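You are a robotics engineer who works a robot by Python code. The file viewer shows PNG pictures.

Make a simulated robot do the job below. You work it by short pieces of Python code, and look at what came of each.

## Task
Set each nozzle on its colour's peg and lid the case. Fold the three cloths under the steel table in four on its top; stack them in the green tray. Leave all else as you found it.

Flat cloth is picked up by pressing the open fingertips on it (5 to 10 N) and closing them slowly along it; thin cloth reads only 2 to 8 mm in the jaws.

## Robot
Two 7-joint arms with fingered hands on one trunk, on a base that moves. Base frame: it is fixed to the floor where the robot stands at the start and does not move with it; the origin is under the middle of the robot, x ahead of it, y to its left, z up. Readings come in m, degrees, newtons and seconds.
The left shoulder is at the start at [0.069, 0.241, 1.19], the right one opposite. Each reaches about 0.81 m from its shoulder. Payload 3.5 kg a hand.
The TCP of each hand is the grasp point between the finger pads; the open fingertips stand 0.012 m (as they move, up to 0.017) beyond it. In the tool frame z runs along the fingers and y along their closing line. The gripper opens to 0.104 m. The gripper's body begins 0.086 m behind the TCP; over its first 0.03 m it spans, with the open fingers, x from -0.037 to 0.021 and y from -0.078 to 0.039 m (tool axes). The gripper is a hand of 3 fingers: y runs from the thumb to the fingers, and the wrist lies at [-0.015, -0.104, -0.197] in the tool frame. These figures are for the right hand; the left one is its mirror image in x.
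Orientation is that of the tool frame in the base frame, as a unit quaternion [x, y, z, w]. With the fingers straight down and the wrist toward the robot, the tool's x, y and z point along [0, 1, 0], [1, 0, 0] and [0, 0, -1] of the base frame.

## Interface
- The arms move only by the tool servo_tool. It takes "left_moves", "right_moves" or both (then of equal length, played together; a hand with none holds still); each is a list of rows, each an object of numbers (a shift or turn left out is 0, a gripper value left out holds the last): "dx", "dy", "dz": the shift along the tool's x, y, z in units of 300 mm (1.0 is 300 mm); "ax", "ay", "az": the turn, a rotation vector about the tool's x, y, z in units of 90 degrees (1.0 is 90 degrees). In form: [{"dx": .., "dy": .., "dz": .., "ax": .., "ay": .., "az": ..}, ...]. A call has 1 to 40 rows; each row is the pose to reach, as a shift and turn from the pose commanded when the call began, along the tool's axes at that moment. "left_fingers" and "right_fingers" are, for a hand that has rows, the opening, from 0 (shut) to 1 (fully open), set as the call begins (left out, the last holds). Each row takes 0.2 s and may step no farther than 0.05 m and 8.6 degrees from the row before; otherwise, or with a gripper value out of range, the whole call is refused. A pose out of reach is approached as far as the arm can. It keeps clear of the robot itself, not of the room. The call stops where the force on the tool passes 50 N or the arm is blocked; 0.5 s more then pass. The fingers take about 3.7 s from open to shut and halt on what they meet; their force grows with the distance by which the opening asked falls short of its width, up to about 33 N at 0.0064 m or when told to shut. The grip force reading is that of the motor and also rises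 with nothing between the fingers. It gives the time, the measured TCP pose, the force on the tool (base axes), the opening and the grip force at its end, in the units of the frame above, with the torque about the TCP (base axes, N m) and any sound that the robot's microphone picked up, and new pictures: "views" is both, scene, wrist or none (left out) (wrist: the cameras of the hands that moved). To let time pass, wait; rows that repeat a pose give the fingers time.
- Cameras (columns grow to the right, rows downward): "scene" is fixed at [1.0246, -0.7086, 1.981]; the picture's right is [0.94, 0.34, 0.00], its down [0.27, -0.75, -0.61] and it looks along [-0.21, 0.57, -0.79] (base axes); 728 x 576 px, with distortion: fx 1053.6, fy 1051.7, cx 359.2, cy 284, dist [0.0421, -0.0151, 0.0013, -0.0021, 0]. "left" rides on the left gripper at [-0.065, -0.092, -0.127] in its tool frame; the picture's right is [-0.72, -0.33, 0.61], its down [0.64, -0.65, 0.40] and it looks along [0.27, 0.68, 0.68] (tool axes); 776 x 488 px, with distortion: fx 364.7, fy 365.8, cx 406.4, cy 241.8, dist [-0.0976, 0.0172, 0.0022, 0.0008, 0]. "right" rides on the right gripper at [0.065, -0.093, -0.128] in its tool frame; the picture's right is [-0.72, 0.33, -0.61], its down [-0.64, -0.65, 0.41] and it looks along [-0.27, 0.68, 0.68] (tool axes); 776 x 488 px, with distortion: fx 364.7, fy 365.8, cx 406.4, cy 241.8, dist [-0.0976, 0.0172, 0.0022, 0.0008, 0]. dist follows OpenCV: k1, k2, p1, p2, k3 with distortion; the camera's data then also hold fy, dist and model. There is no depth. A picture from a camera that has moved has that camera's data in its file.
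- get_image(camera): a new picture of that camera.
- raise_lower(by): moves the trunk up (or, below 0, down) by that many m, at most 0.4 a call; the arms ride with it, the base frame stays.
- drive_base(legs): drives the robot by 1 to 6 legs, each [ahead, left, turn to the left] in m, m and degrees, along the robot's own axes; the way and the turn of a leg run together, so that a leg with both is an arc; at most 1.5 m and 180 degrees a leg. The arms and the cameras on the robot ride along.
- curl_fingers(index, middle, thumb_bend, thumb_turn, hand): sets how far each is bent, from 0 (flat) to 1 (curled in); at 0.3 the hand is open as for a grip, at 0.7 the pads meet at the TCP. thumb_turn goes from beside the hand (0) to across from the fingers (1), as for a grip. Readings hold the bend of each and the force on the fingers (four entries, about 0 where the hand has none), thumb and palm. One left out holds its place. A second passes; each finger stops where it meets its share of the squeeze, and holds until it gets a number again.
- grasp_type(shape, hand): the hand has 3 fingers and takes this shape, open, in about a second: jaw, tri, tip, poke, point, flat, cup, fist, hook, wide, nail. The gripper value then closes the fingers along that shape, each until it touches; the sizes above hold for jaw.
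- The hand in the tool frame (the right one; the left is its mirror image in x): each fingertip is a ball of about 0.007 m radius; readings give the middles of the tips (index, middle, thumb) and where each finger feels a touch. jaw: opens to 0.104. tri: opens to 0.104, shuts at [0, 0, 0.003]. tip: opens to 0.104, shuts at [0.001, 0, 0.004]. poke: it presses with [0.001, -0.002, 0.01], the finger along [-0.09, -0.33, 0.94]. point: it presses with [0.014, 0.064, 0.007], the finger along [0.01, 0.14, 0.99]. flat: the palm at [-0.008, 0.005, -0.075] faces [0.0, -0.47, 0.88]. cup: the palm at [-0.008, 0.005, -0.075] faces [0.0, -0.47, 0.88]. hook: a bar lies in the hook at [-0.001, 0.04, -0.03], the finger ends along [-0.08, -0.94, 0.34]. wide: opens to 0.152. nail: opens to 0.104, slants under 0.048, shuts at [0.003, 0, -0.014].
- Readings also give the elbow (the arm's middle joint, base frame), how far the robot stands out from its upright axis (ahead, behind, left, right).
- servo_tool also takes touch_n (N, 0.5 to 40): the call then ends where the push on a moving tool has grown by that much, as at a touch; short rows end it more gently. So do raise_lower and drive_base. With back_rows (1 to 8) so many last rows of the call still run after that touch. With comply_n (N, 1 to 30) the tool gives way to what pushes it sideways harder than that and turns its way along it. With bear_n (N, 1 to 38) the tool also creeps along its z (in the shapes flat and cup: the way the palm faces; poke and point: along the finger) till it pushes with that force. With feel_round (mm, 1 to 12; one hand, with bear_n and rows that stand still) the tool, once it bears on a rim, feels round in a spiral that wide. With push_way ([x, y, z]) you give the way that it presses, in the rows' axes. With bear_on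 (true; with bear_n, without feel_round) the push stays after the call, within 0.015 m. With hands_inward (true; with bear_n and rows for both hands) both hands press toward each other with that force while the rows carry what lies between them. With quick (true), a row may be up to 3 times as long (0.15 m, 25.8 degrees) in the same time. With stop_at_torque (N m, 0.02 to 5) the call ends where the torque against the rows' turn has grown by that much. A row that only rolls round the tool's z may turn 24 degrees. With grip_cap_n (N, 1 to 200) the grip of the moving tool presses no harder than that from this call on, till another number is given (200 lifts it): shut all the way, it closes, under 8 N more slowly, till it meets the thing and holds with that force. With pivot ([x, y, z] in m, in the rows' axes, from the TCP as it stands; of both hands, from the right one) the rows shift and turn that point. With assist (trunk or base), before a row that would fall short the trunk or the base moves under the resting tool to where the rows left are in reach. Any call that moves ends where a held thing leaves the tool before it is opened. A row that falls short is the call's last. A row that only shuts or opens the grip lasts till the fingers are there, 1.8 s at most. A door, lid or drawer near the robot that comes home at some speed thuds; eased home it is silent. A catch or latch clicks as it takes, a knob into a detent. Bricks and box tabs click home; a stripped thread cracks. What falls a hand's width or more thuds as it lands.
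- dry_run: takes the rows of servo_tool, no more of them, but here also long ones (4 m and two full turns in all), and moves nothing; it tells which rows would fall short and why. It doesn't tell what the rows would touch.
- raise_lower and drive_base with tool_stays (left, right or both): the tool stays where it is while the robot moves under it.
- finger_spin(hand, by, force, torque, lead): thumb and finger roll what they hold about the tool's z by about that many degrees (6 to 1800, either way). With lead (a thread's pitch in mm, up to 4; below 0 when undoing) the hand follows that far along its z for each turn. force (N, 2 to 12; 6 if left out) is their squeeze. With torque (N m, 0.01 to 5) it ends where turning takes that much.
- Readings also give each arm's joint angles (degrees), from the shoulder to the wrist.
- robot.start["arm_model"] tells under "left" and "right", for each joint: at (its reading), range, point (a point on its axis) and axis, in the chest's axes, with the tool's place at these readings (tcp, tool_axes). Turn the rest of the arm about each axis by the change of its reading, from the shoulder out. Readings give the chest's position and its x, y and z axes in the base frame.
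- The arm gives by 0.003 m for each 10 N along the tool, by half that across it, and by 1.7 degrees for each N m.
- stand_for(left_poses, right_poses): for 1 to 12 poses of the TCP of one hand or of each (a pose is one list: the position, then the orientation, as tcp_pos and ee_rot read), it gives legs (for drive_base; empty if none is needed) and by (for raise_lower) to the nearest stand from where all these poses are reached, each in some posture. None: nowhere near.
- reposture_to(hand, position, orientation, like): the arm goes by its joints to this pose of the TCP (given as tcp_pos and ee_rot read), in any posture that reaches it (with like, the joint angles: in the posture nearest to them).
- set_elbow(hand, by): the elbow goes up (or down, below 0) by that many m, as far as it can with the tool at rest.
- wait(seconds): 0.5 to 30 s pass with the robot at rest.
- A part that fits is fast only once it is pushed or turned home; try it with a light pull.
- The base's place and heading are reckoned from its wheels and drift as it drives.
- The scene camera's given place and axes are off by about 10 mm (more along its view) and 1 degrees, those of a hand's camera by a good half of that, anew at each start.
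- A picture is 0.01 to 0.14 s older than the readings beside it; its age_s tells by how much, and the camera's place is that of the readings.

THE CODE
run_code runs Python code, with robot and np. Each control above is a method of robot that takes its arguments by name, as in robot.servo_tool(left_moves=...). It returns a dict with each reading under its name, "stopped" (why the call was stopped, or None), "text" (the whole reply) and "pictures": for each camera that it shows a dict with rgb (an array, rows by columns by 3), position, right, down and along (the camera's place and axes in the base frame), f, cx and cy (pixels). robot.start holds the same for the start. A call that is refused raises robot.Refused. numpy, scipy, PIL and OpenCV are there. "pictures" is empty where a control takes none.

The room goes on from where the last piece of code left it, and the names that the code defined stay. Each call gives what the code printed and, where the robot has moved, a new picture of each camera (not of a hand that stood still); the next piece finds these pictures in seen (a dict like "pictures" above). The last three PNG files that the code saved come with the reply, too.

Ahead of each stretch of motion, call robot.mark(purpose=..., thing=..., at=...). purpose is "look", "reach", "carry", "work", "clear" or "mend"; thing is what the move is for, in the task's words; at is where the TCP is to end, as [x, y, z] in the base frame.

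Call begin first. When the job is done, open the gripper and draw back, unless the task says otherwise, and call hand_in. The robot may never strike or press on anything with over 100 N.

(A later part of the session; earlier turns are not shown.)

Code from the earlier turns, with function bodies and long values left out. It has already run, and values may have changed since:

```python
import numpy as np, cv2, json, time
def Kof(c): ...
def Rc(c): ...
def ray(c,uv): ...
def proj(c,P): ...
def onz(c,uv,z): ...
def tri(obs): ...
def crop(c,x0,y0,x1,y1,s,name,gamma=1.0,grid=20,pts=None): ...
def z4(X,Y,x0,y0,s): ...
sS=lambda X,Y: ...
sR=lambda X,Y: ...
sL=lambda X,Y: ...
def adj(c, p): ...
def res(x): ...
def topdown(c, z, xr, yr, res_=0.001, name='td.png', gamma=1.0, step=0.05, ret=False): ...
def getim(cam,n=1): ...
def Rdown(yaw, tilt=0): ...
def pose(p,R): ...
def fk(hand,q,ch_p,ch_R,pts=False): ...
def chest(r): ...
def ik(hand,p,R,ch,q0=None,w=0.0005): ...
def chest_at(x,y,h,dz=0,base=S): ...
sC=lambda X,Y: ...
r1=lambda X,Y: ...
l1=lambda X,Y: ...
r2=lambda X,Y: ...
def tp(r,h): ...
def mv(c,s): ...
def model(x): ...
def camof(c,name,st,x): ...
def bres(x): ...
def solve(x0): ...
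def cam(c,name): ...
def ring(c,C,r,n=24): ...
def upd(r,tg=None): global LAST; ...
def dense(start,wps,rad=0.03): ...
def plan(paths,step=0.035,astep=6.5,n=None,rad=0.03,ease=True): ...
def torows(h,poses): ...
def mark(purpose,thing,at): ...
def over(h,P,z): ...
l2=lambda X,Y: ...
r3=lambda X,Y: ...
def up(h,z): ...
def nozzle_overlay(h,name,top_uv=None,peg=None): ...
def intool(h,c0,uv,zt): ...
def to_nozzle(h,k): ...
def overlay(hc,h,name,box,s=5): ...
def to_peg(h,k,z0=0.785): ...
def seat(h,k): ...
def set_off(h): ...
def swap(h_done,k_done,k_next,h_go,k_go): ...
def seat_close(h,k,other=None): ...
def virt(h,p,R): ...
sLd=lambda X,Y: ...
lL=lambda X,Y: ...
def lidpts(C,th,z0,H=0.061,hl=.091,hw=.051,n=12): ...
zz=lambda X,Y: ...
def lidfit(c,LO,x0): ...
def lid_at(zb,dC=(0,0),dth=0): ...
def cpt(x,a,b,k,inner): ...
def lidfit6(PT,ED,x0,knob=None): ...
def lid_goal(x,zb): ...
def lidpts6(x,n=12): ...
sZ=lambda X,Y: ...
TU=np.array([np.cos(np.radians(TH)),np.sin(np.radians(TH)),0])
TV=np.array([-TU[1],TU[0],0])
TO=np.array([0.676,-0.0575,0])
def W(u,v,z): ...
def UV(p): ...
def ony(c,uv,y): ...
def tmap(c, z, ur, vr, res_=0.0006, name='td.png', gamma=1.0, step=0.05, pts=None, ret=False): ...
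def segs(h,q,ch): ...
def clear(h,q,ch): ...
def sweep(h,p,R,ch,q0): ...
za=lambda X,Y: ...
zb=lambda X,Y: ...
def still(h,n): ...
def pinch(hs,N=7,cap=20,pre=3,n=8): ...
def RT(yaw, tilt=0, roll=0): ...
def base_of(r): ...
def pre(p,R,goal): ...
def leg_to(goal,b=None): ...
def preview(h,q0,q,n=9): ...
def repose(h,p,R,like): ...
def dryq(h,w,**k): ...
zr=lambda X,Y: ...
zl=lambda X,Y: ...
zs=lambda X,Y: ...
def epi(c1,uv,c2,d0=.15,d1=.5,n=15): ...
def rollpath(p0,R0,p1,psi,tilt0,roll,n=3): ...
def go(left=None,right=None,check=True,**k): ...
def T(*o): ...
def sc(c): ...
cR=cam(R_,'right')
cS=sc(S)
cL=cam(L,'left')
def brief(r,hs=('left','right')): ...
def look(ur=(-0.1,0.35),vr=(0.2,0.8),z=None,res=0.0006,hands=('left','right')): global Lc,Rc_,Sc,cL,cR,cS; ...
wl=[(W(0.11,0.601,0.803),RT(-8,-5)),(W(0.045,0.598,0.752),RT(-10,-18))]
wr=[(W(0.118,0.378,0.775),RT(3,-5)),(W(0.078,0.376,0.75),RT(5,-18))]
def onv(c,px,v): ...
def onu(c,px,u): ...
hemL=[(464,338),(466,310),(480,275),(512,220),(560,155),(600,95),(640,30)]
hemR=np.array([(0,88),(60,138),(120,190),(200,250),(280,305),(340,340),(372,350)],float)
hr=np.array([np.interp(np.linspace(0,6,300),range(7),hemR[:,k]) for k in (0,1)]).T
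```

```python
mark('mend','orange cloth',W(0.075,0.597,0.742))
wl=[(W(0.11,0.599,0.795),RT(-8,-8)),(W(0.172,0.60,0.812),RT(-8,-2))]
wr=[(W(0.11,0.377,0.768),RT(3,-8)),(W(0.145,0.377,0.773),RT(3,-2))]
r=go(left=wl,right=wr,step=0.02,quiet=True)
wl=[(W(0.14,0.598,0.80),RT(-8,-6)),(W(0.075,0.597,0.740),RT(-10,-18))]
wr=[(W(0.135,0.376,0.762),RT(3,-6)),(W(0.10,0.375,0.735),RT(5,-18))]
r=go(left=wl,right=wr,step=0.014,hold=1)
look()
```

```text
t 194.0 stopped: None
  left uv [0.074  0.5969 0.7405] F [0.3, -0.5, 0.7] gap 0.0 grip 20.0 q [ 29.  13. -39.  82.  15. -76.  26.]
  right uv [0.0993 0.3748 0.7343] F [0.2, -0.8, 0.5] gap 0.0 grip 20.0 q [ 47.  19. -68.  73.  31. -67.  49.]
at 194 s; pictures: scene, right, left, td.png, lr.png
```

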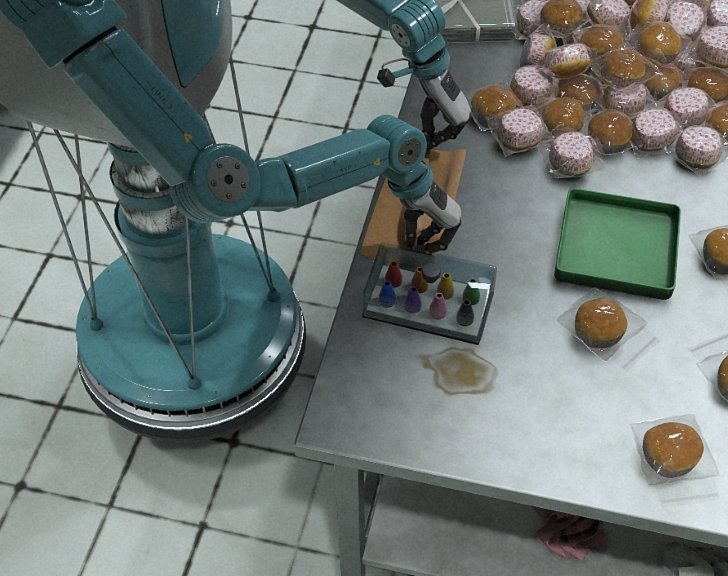

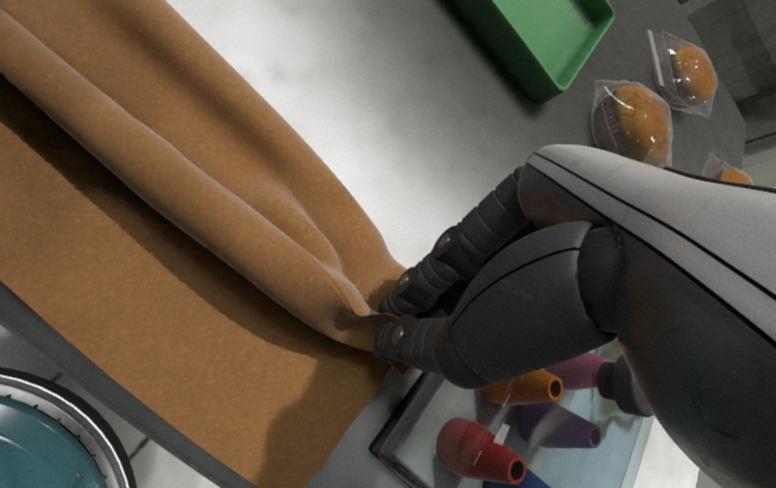

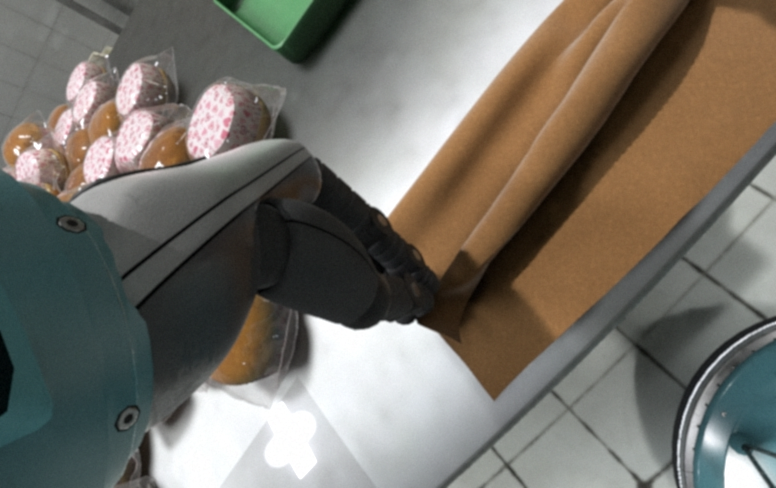

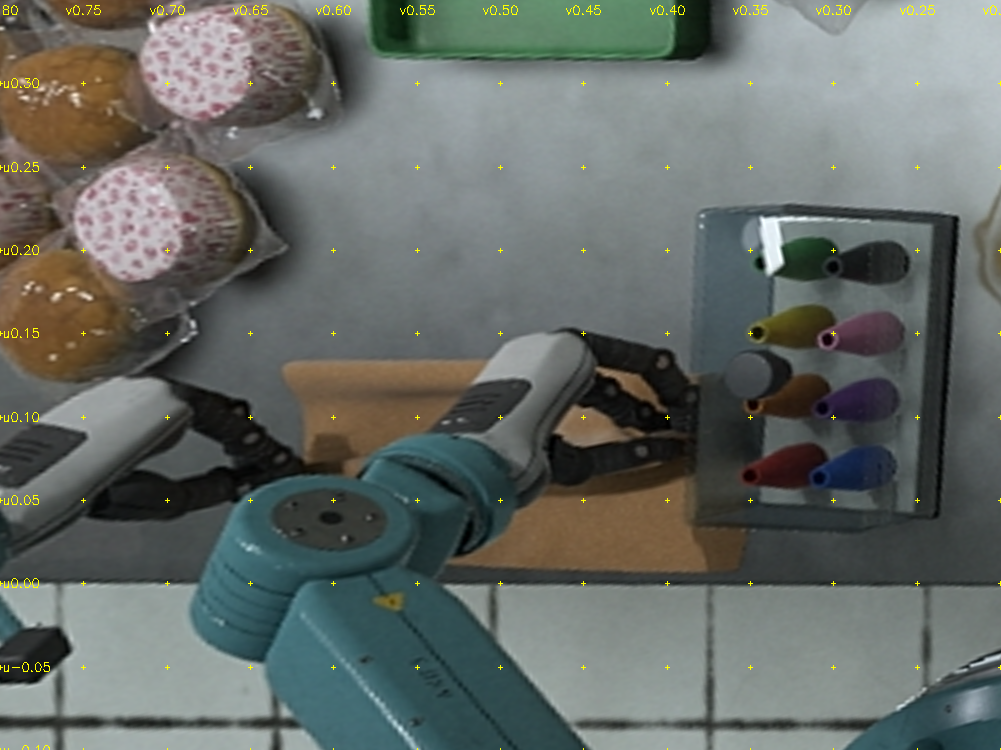

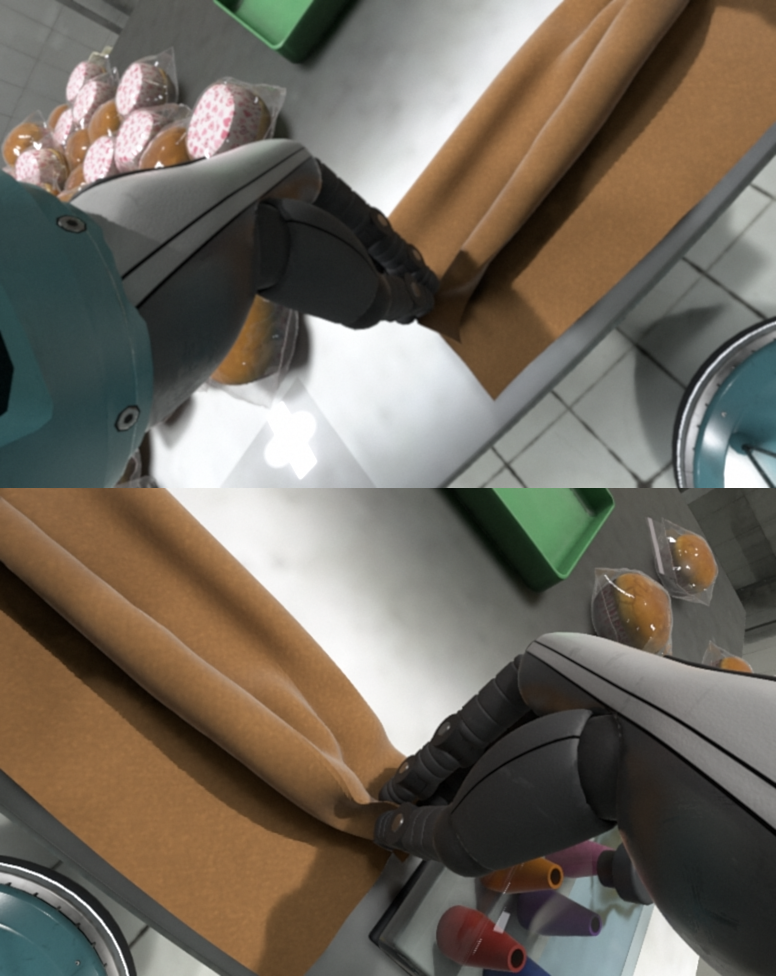

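```python
mark('work','orange cloth',W(0.038,0.597,0.719))
r=go(left=[(W(0.036,0.597,0.722),RT(-10,-14)),(W(0.039,0.597,0.719),RT(-10,-10))],right=[(W(0.070,0.375,0.722),RT(4,-14)),(W(0.073,0.375,0.719),RT(3,-10))],step=0.01,rad=0.002,hold=1)
look()
```

```text
t 195.9 stopped: None
  left uv [0.0383 0.5964 0.7202] F [-0.7, -1.2, 2.2] gap 0.0 grip 20.3 q [ 18.  17. -40.  93.   7. -68.  31.]
  right uv [0.072  0.3745 0.7183] F [-0.2, -0.3, 0.6] gap 0.0 grip 20.2 q [ 41.  23. -70.  84.  17. -64.  61.]
at 196 s; pictures: scene, right, left, td.png, lr.png
```

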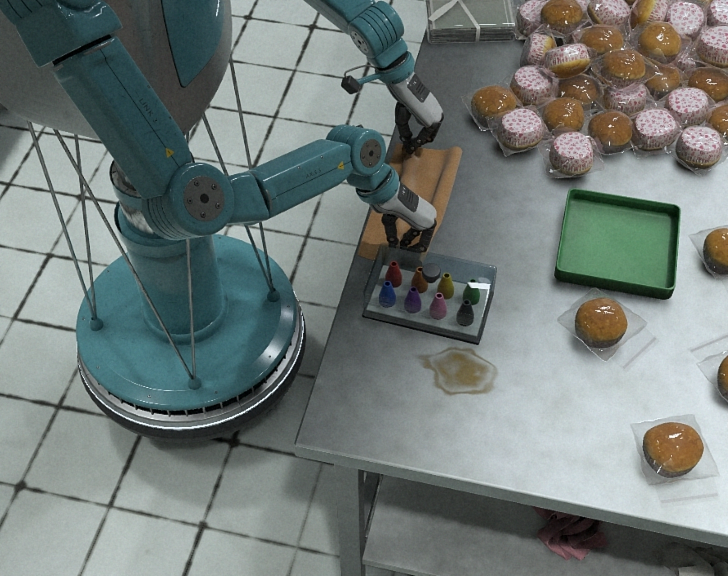

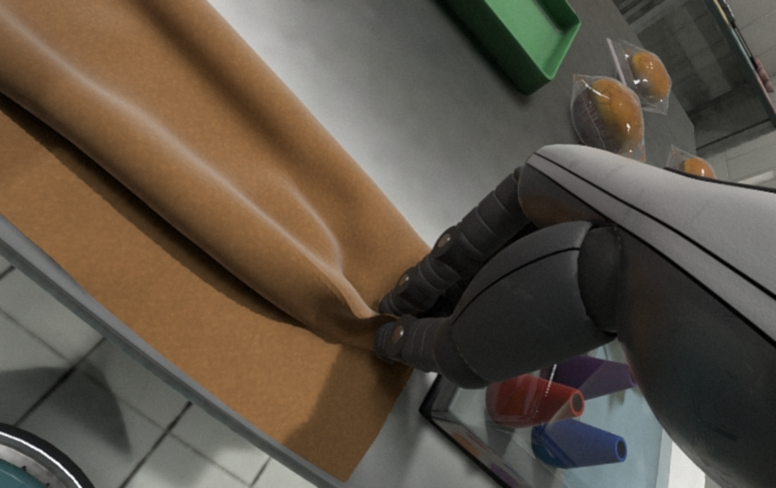

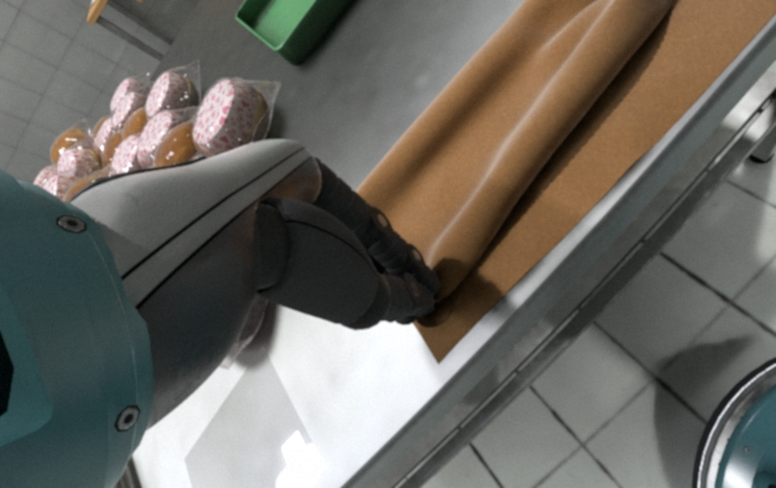

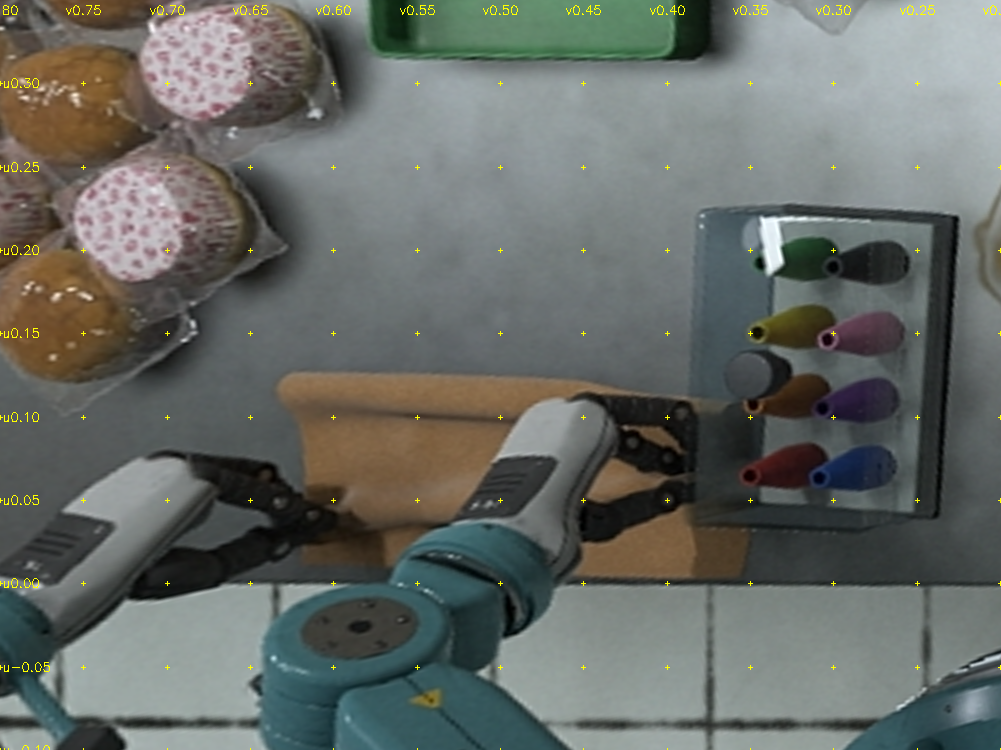

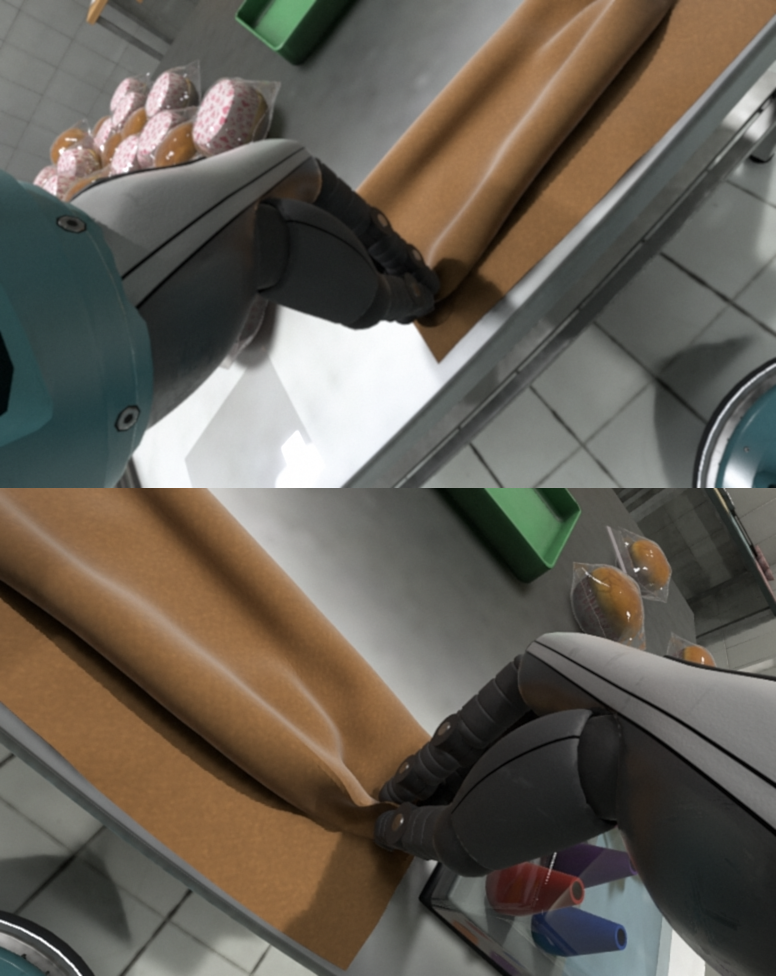

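```python
mark('mend','orange cloth',W(0.245,0.595,0.752))
wl=[(W(0.10,0.597,0.785),RT(-10,-10)),(W(0.175,0.597,0.80),RT(-10,-14)),(W(0.245,0.595,0.752),RT(-10,-26))]
wr=[(W(0.115,0.375,0.758),RT(3,-10)),(W(0.155,0.376,0.765),RT(3,-14)),(W(0.215,0.375,0.735),RT(3,-26))]
r=go(left=wl,right=wr,step=0.02)
look()
```

```text
Traceback (most recent call last):
  File "code98", line 5, in <module>
    r=go(left=wl,right=wr,step=0.02)
  File "code70", line 8, in go
    if 'every row' not in t: raise RuntimeError('dry run: '+t)
                             ^^^^^^^^^^^^^^^^^^^^^^^^^^^^^^^^^
RuntimeError: dry run: left hand would fall short: row 12, 13, 14 (row 12: the arm is stretched; short by 0.018 m and 3.0 degrees; the last pose is in reach with the trunk moved by -0.2 m; with assist the robot looks for a place from which the rows are in reach)
at 196 s; pictures: scene
```

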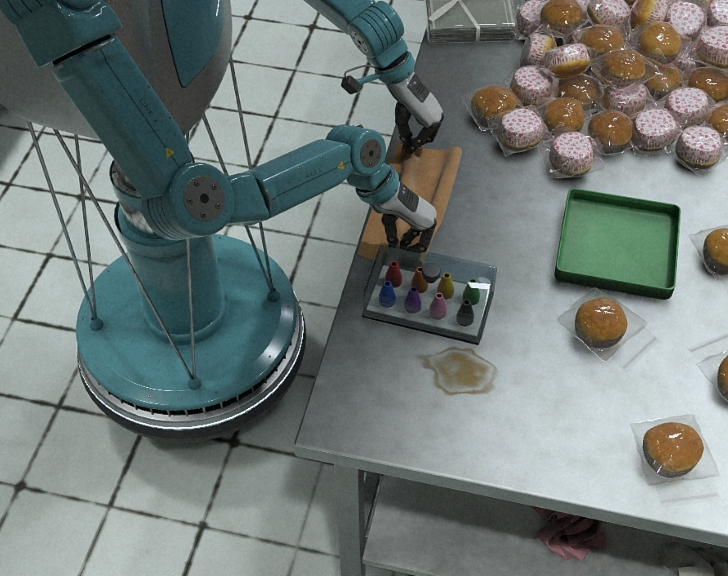

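```python
mark('mend','orange cloth',W(0.24,0.595,0.752))
for tl in (-12,-8,-4,0):
    wl=[(W(0.10,0.597,0.785),RT(-10,-10)),(W(0.175,0.597,0.80),RT(-10,tl)),(W(0.242,0.595,0.752),RT(-10,tl))]
    wr=[(W(0.115,0.375,0.758),RT(3,-10)),(W(0.155,0.376,0.765),RT(3,tl-4)),(W(0.212,0.375,0.737),RT(3,tl-6))]
    a,b=dryq('left',wl,step=0.02),dryq('right',wr,step=0.02); print(tl,a,b)
    if 'every' in a[0] and 'every' in b[0]: break
r=go(left=wl,right=wr,step=0.02)
look()
```

```text
-12 ('left hand would fall short: row 14 (row 14: the arm is stretched; short by 0.009 m and 0.0 degrees; the last pose is in reach with the trunk moved by -0.1 m; with assist the robot looks for a place from which the rows are in reach)', 14) ('right hand would fall short: row 10 (row 10: the arm is stretched; short by 0.007 m and 0.0 degrees; the last pose is in reach with the trunk moved by -0.1 m; with assist the robot looks for a place from which the rows are in reach)', 10)
-8 ('every row is in reach', 14) ('every row is in reach', 10)
t 199.3 stopped: None
  left uv [0.2418 0.594  0.753 ] F [-0.1, -0.9, 0.6] gap 0.0 grip 19.4 q [ 59.  -4. -35.  20.  22. -42.   8.]
  right uv [0.2112 0.3748 0.7374] F [-0.3, -0.5, -0.4] gap 0.0 grip 19.7 q [ 60.  -2. -62.  24.  39. -47.  28.]
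at 199 s; pictures: scene, right, left, td.png, lr.png
```

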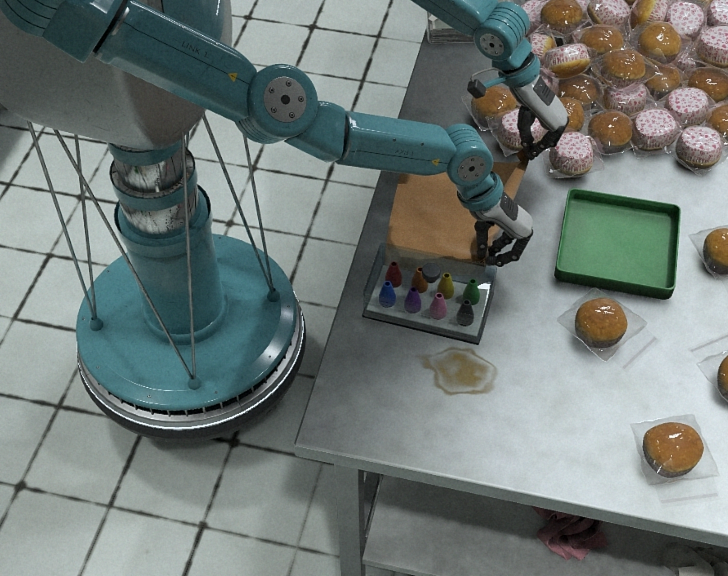

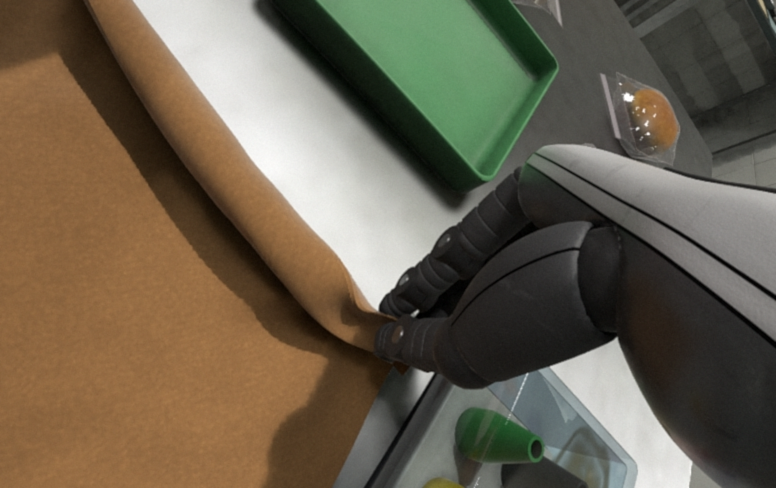

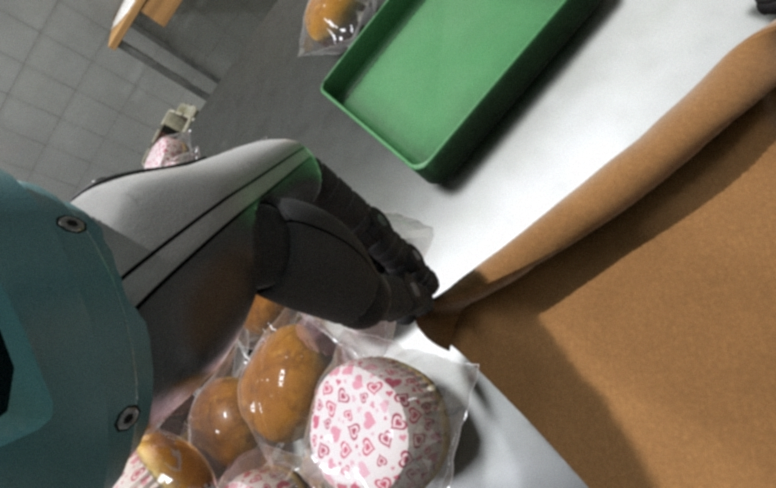

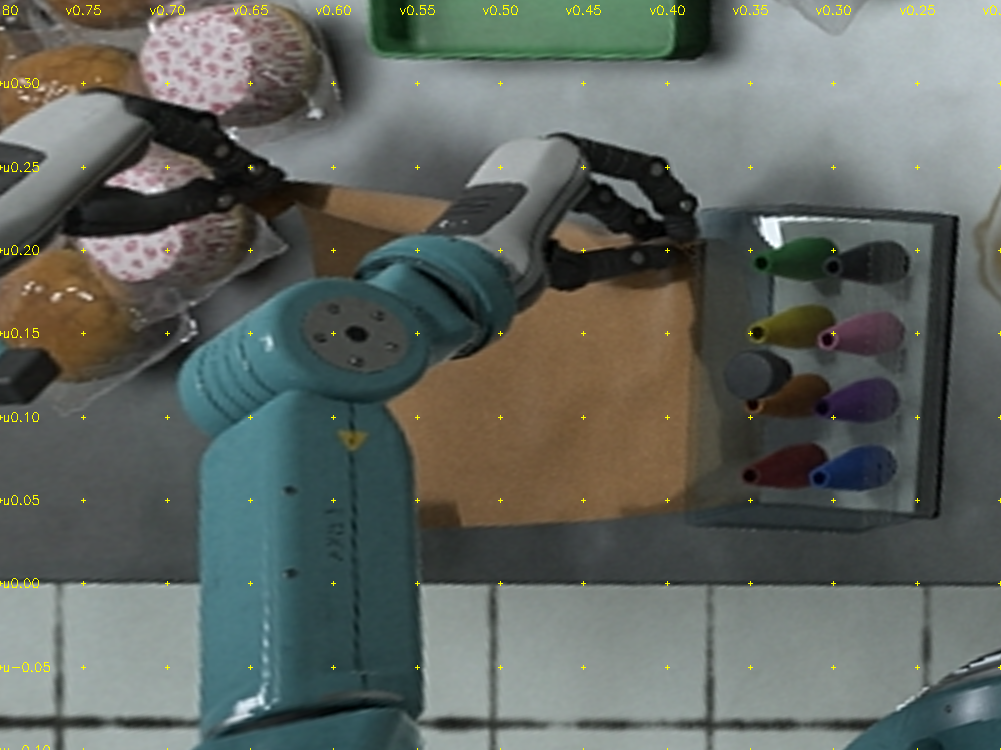

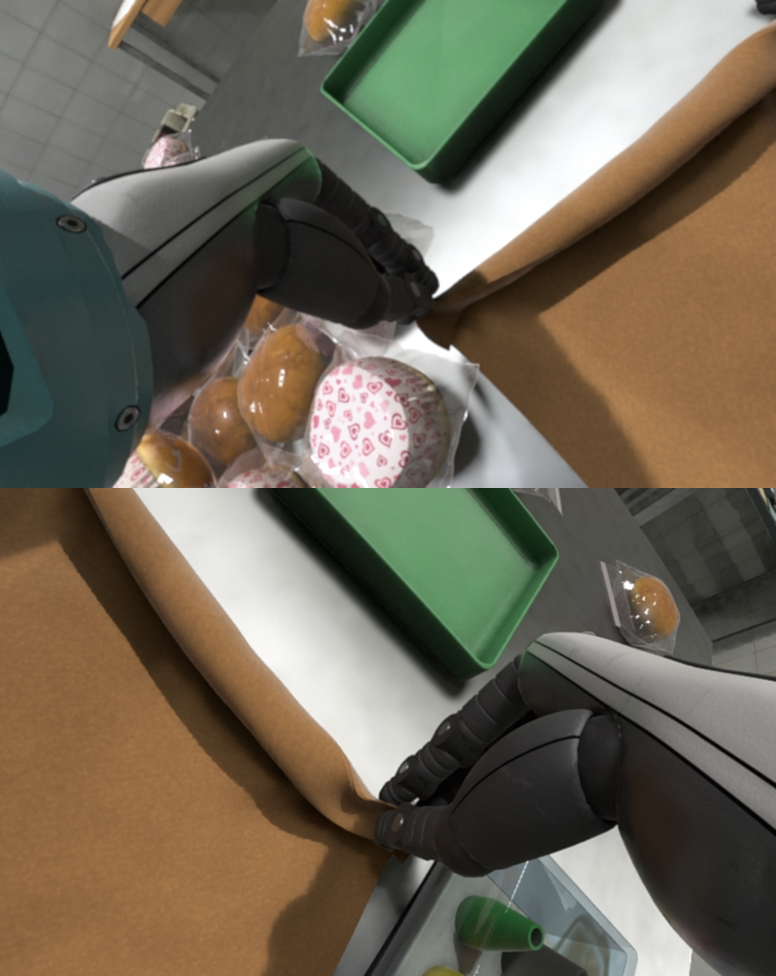

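```python
mark('clear','orange cloth',W(0.17,0.595,0.80))
r=go(left=[(W(0.243,0.59,0.755),RT(-8,-4))],right=[(W(0.255,0.378,0.733),RT(2,4))],lf=0.36,rf=0.36,n=7,ease=False,quiet=True)
r=go(left=[(W(0.235,0.59,0.785),RT(-6,0)),(W(0.17,0.595,0.795),RT(0,0))],right=[(W(0.255,0.378,0.78),RT(2,4)),(W(0.175,0.378,0.795),RT(0,0))],step=0.025)
look()
```

```text
t 203.1 stopped: None
  left uv [0.1695 0.5944 0.7954] F [0.2, -0.6, 0.0] gap 0.0365 grip 0.0 q [ 37.  14. -43.  80.   6. -67.  42.]
  right uv [0.1739 0.378  0.7952] F [0.3, 0.0, -0.6] gap 0.0353 grip 0.0 q [ 51.  20. -68.  78.  16. -63.  61.]
at 203 s; pictures: scene, right, left, td.png, lr.png
```

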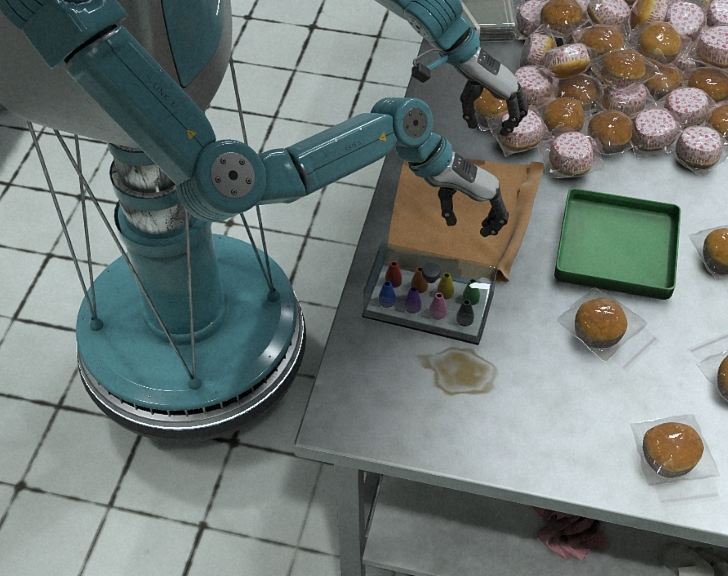

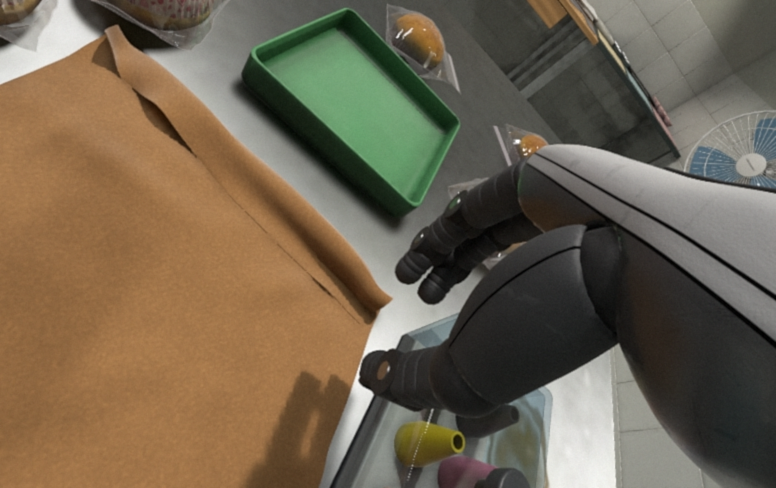

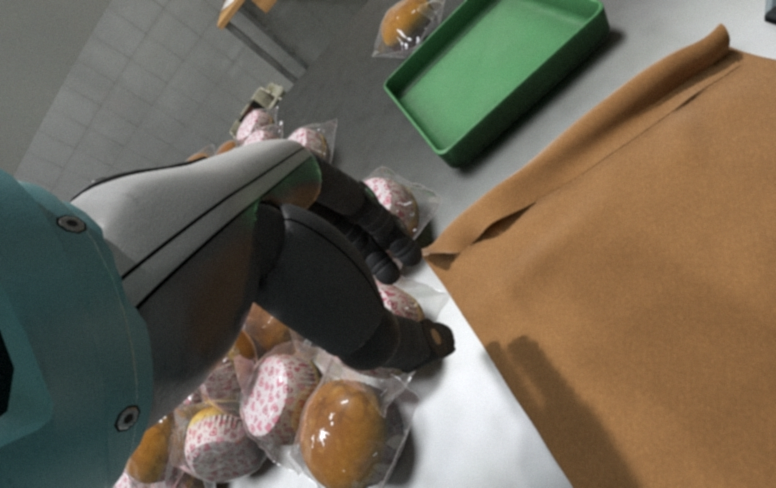

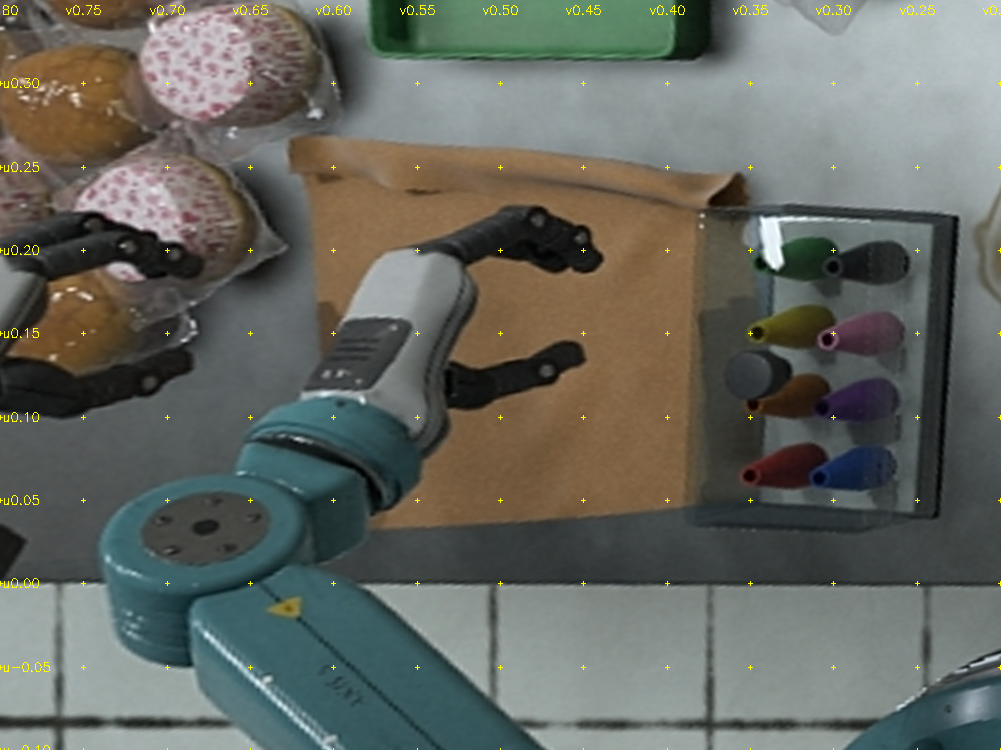

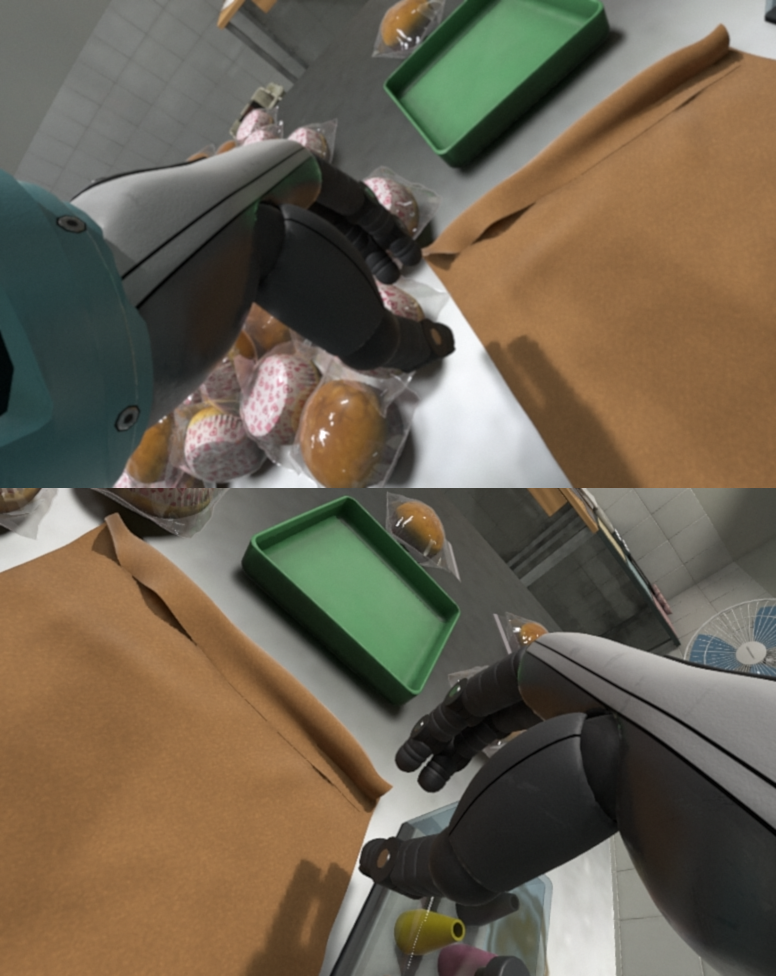

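```python
crop(Sc,375,225,525,300,7,'s.png',gamma=0.8)
crop(Rc_,290,230,420,488,4,'a.png',gamma=0.8)
crop(Lc,640,0,776,130,7,'b.png',gamma=0.8)
for p in [(431,265),(480,340),(570,487)]: print('L edge',UV(onz(cL,p,0.698)))
for p in [(374,322),(345,400),(320,480)]: print('R edge',UV(onz(cR,p,0.698)))
print(UV(onz(cS,(401,160),0.698)))
```

```text
L edge [0.2552 0.6126 0.698 ]
L edge [0.1749 0.6071 0.698 ]
L edge [0.0751 0.6029 0.698 ]
R edge [0.2233 0.3472 0.698 ]
R edge [0.1638 0.3426 0.698 ]
R edge [0.1174 0.3362 0.698 ]
[0.0289 0.578  0.698 ]
at 203 s; pictures: s.png, a.png, b.png
```

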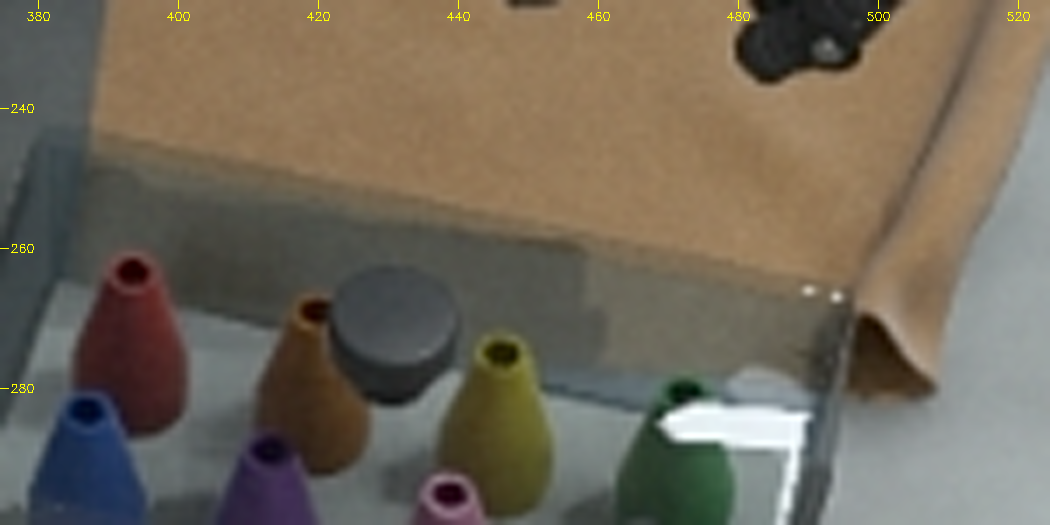

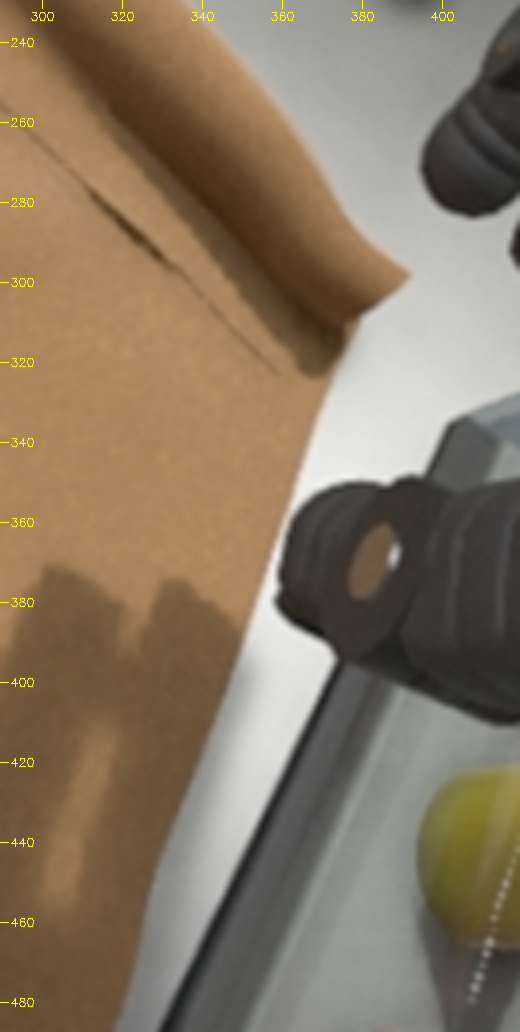

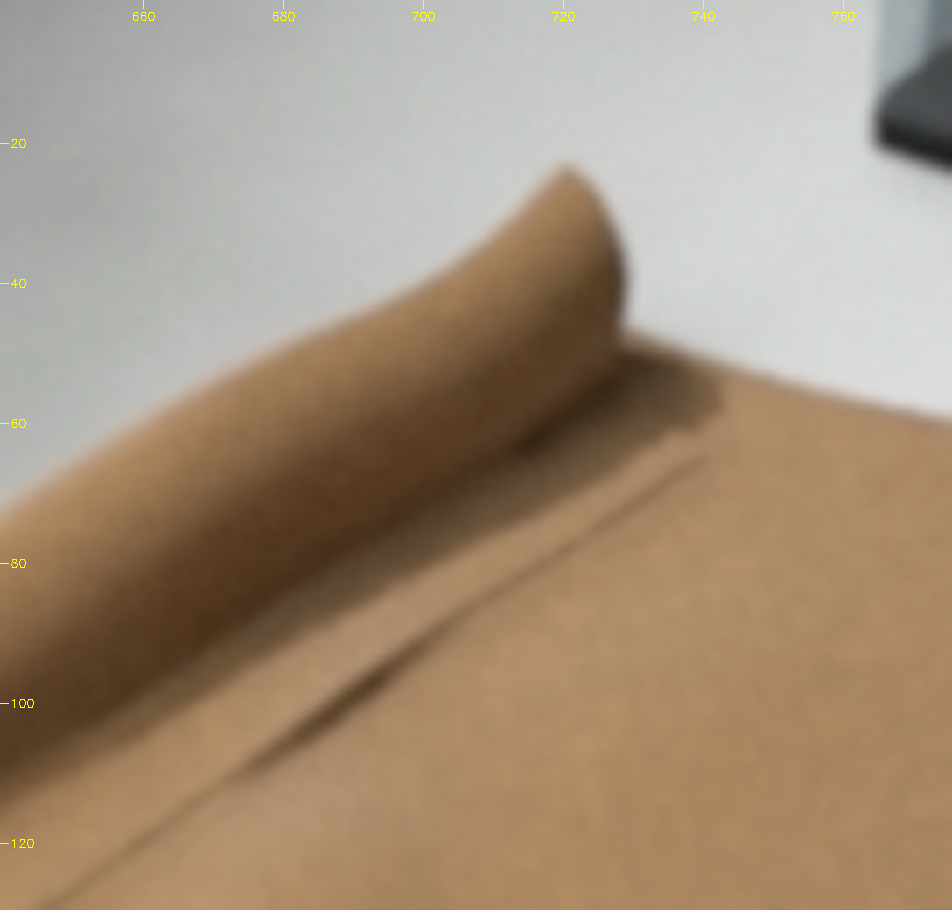

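```python
print(UV(onz(cR,(358,322),0.70)),[UV(onz(cS,p,0.698)) for p in [(384.5,262),(387.5,243),(394,200)]])
pl_,pr_=(0.160,0.591),(0.181,0.364)
mark('reach','orange cloth',W(*pl_,0.713))
r=go(left=[(W(*pl_,0.76),RT(4,0)),(W(*pl_,0.724),RT(4,0))],right=[(W(*pr_,0.76),RT(4,0)),(W(*pr_,0.724),RT(4,0))],lf=0.31,rf=0.31,step=0.025,quiet=True)
r=go(left=[W(*pl_,0.705)],right=[W(*pr_,0.705)],touch_n=4,step=0.008,ease=False)
mark('work','orange cloth',W(*pl_,0.713))
r=pinch(('left','right'))
look()
```

```text
[0.2138 0.3593 0.7   ] [array([0.0505, 0.3492, 0.698 ]), array([0.0466, 0.389 , 0.698 ]), array([0.0369, 0.4836, 0.698 ])]
t 206.1 stopped: stopped in row 3 (right hand): the force on the tool changed by as much as was asked; the commanded pose now lies on the row's line, as far along as the tool got
  left uv [0.1587 0.5902 0.7132] F [0.2, -0.2, 0.8] gap 0.0334 grip 0.1 q [ 34.   8. -44.  65.  -3. -54.  50.]
  right uv [0.1805 0.3644 0.7134] F [0.0, 0.0, 0.2] gap 0.0315 grip 0.0 q [ 48.  15. -70.  58.  15. -45.  57.]
t 207.2 stopped: None
  left uv [0.1604 0.59   0.7125] F [-0.8, -0.1, 7.0] gap 0.03 grip 0.0 q [ 34.   8. -44.  64.  -3. -53.  50.]
  right uv [0.181  0.3644 0.713 ] F [-1.2, -0.3, 7.2] gap 0.0331 grip 0.1 q [ 48.  15. -70.  58.  16. -44.  56.]
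t 210.7 stopped: None
  left uv [0.1605 0.5903 0.7118] F [-1.8, -0.2, 7.4] gap 0.0 grip 20.2 q [ 34.   8. -44.  64.  -3. -53.  50.]
  right uv [0.1812 0.3641 0.7136] F [0.9, -0.1, 7.0] gap 0.0 grip 19.9 q [ 48.  15. -70.  58.  15. -44.  57.]
[[-0.006, 0.0005, 0.0037], [0.0102, 0.0029, 0.0039], [0.0021, -0.0017, 0.002]]
[[0.0064, -0.0027, 0.0016], [-0.0107, 0.0047, 0.0059], [-0.0026, -0.0012, 0.002]]
at 211 s; pictures: scene, right, left, td.png, lr.png
```

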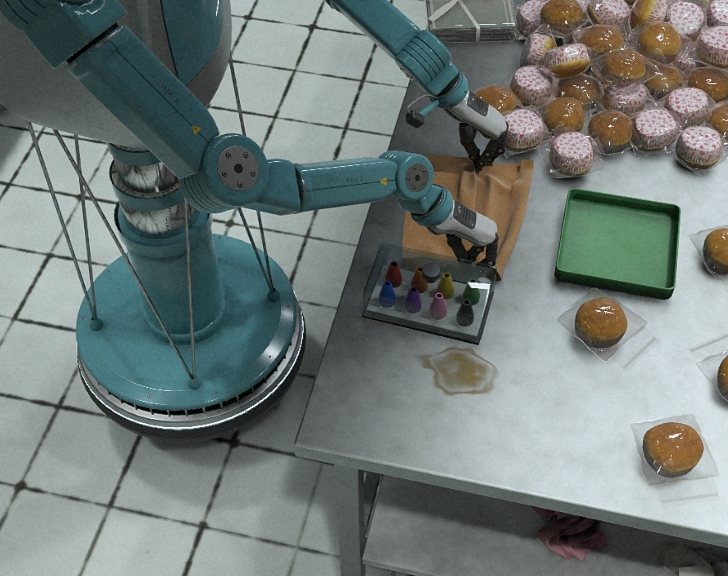

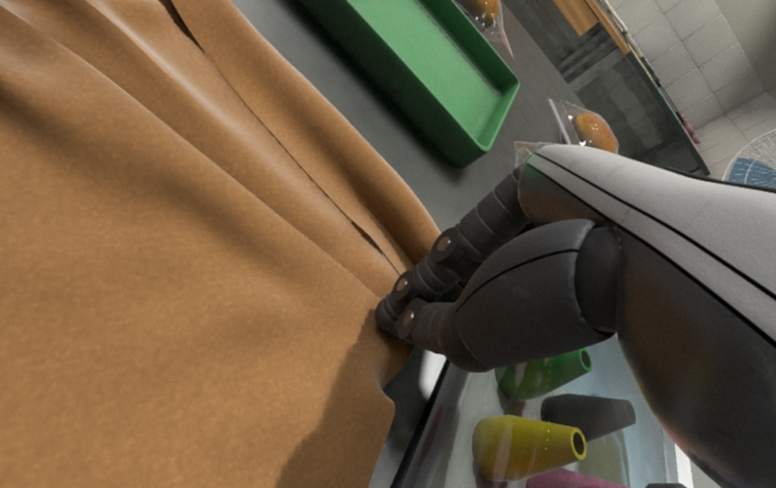

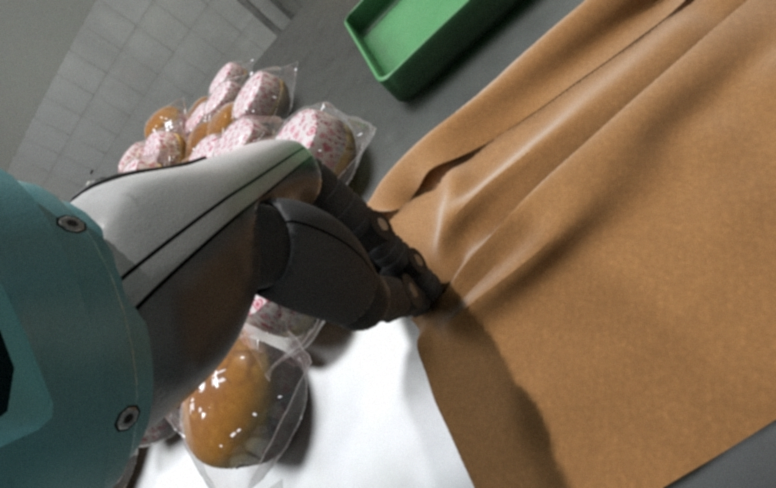

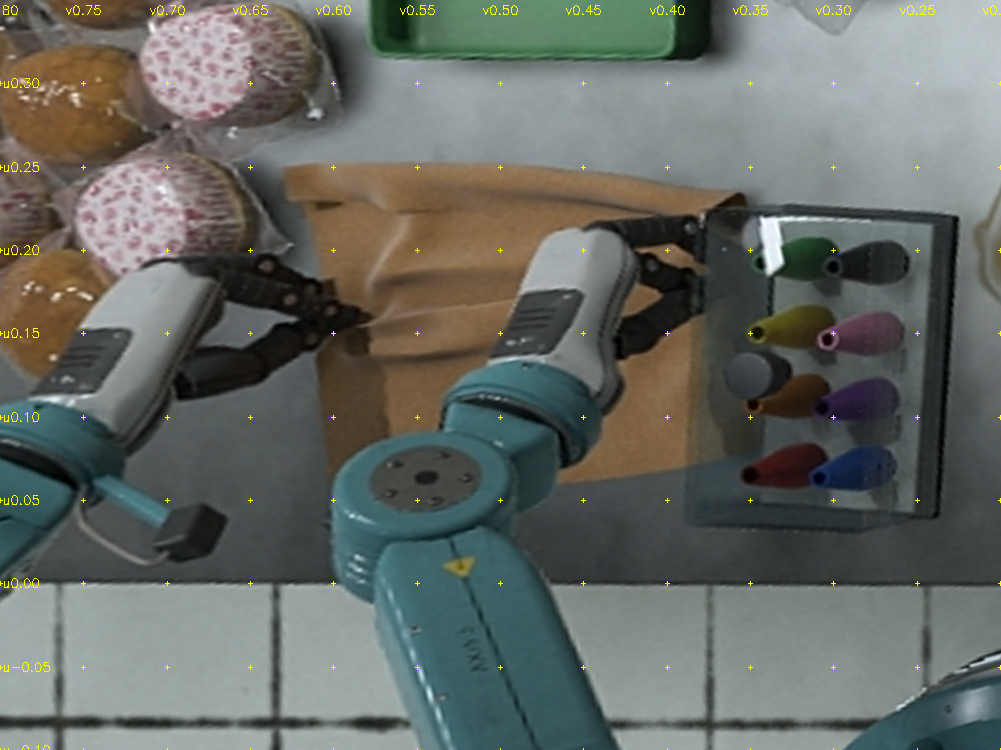

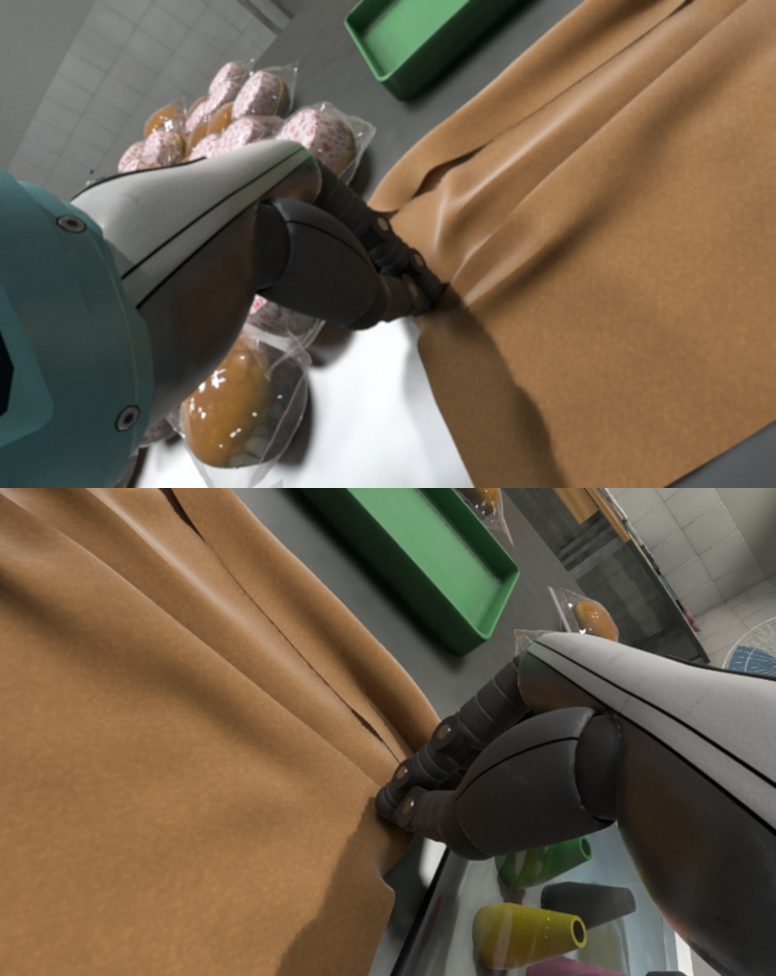

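```python
mark('work','orange cloth',W(0.13,0.598,0.845))
r=go(left=[(W(0.160,0.592,0.76),RT(4,0)),(W(0.13,0.598,0.845),RT(0,0))],right=[(W(0.178,0.365,0.76),RT(4,0)),(W(0.13,0.370,0.845),RT(0,0))],step=0.015,hold=1)
look()
```

```text
t 213.6 stopped: None
  left uv [0.1297 0.5981 0.8416] F [0.3, 0.1, -0.3] gap 0.0 grip 2.5 q [ 33.  17. -41.  98.   6. -79.  43.]
  right uv [0.1297 0.3693 0.8414] F [0.4, -0.5, -0.5] gap 0.0 grip 20.1 q [ 50.  28. -66.  98.  18. -75.  63.]
at 214 s; pictures: scene, right, left, td.png, lr.png
```

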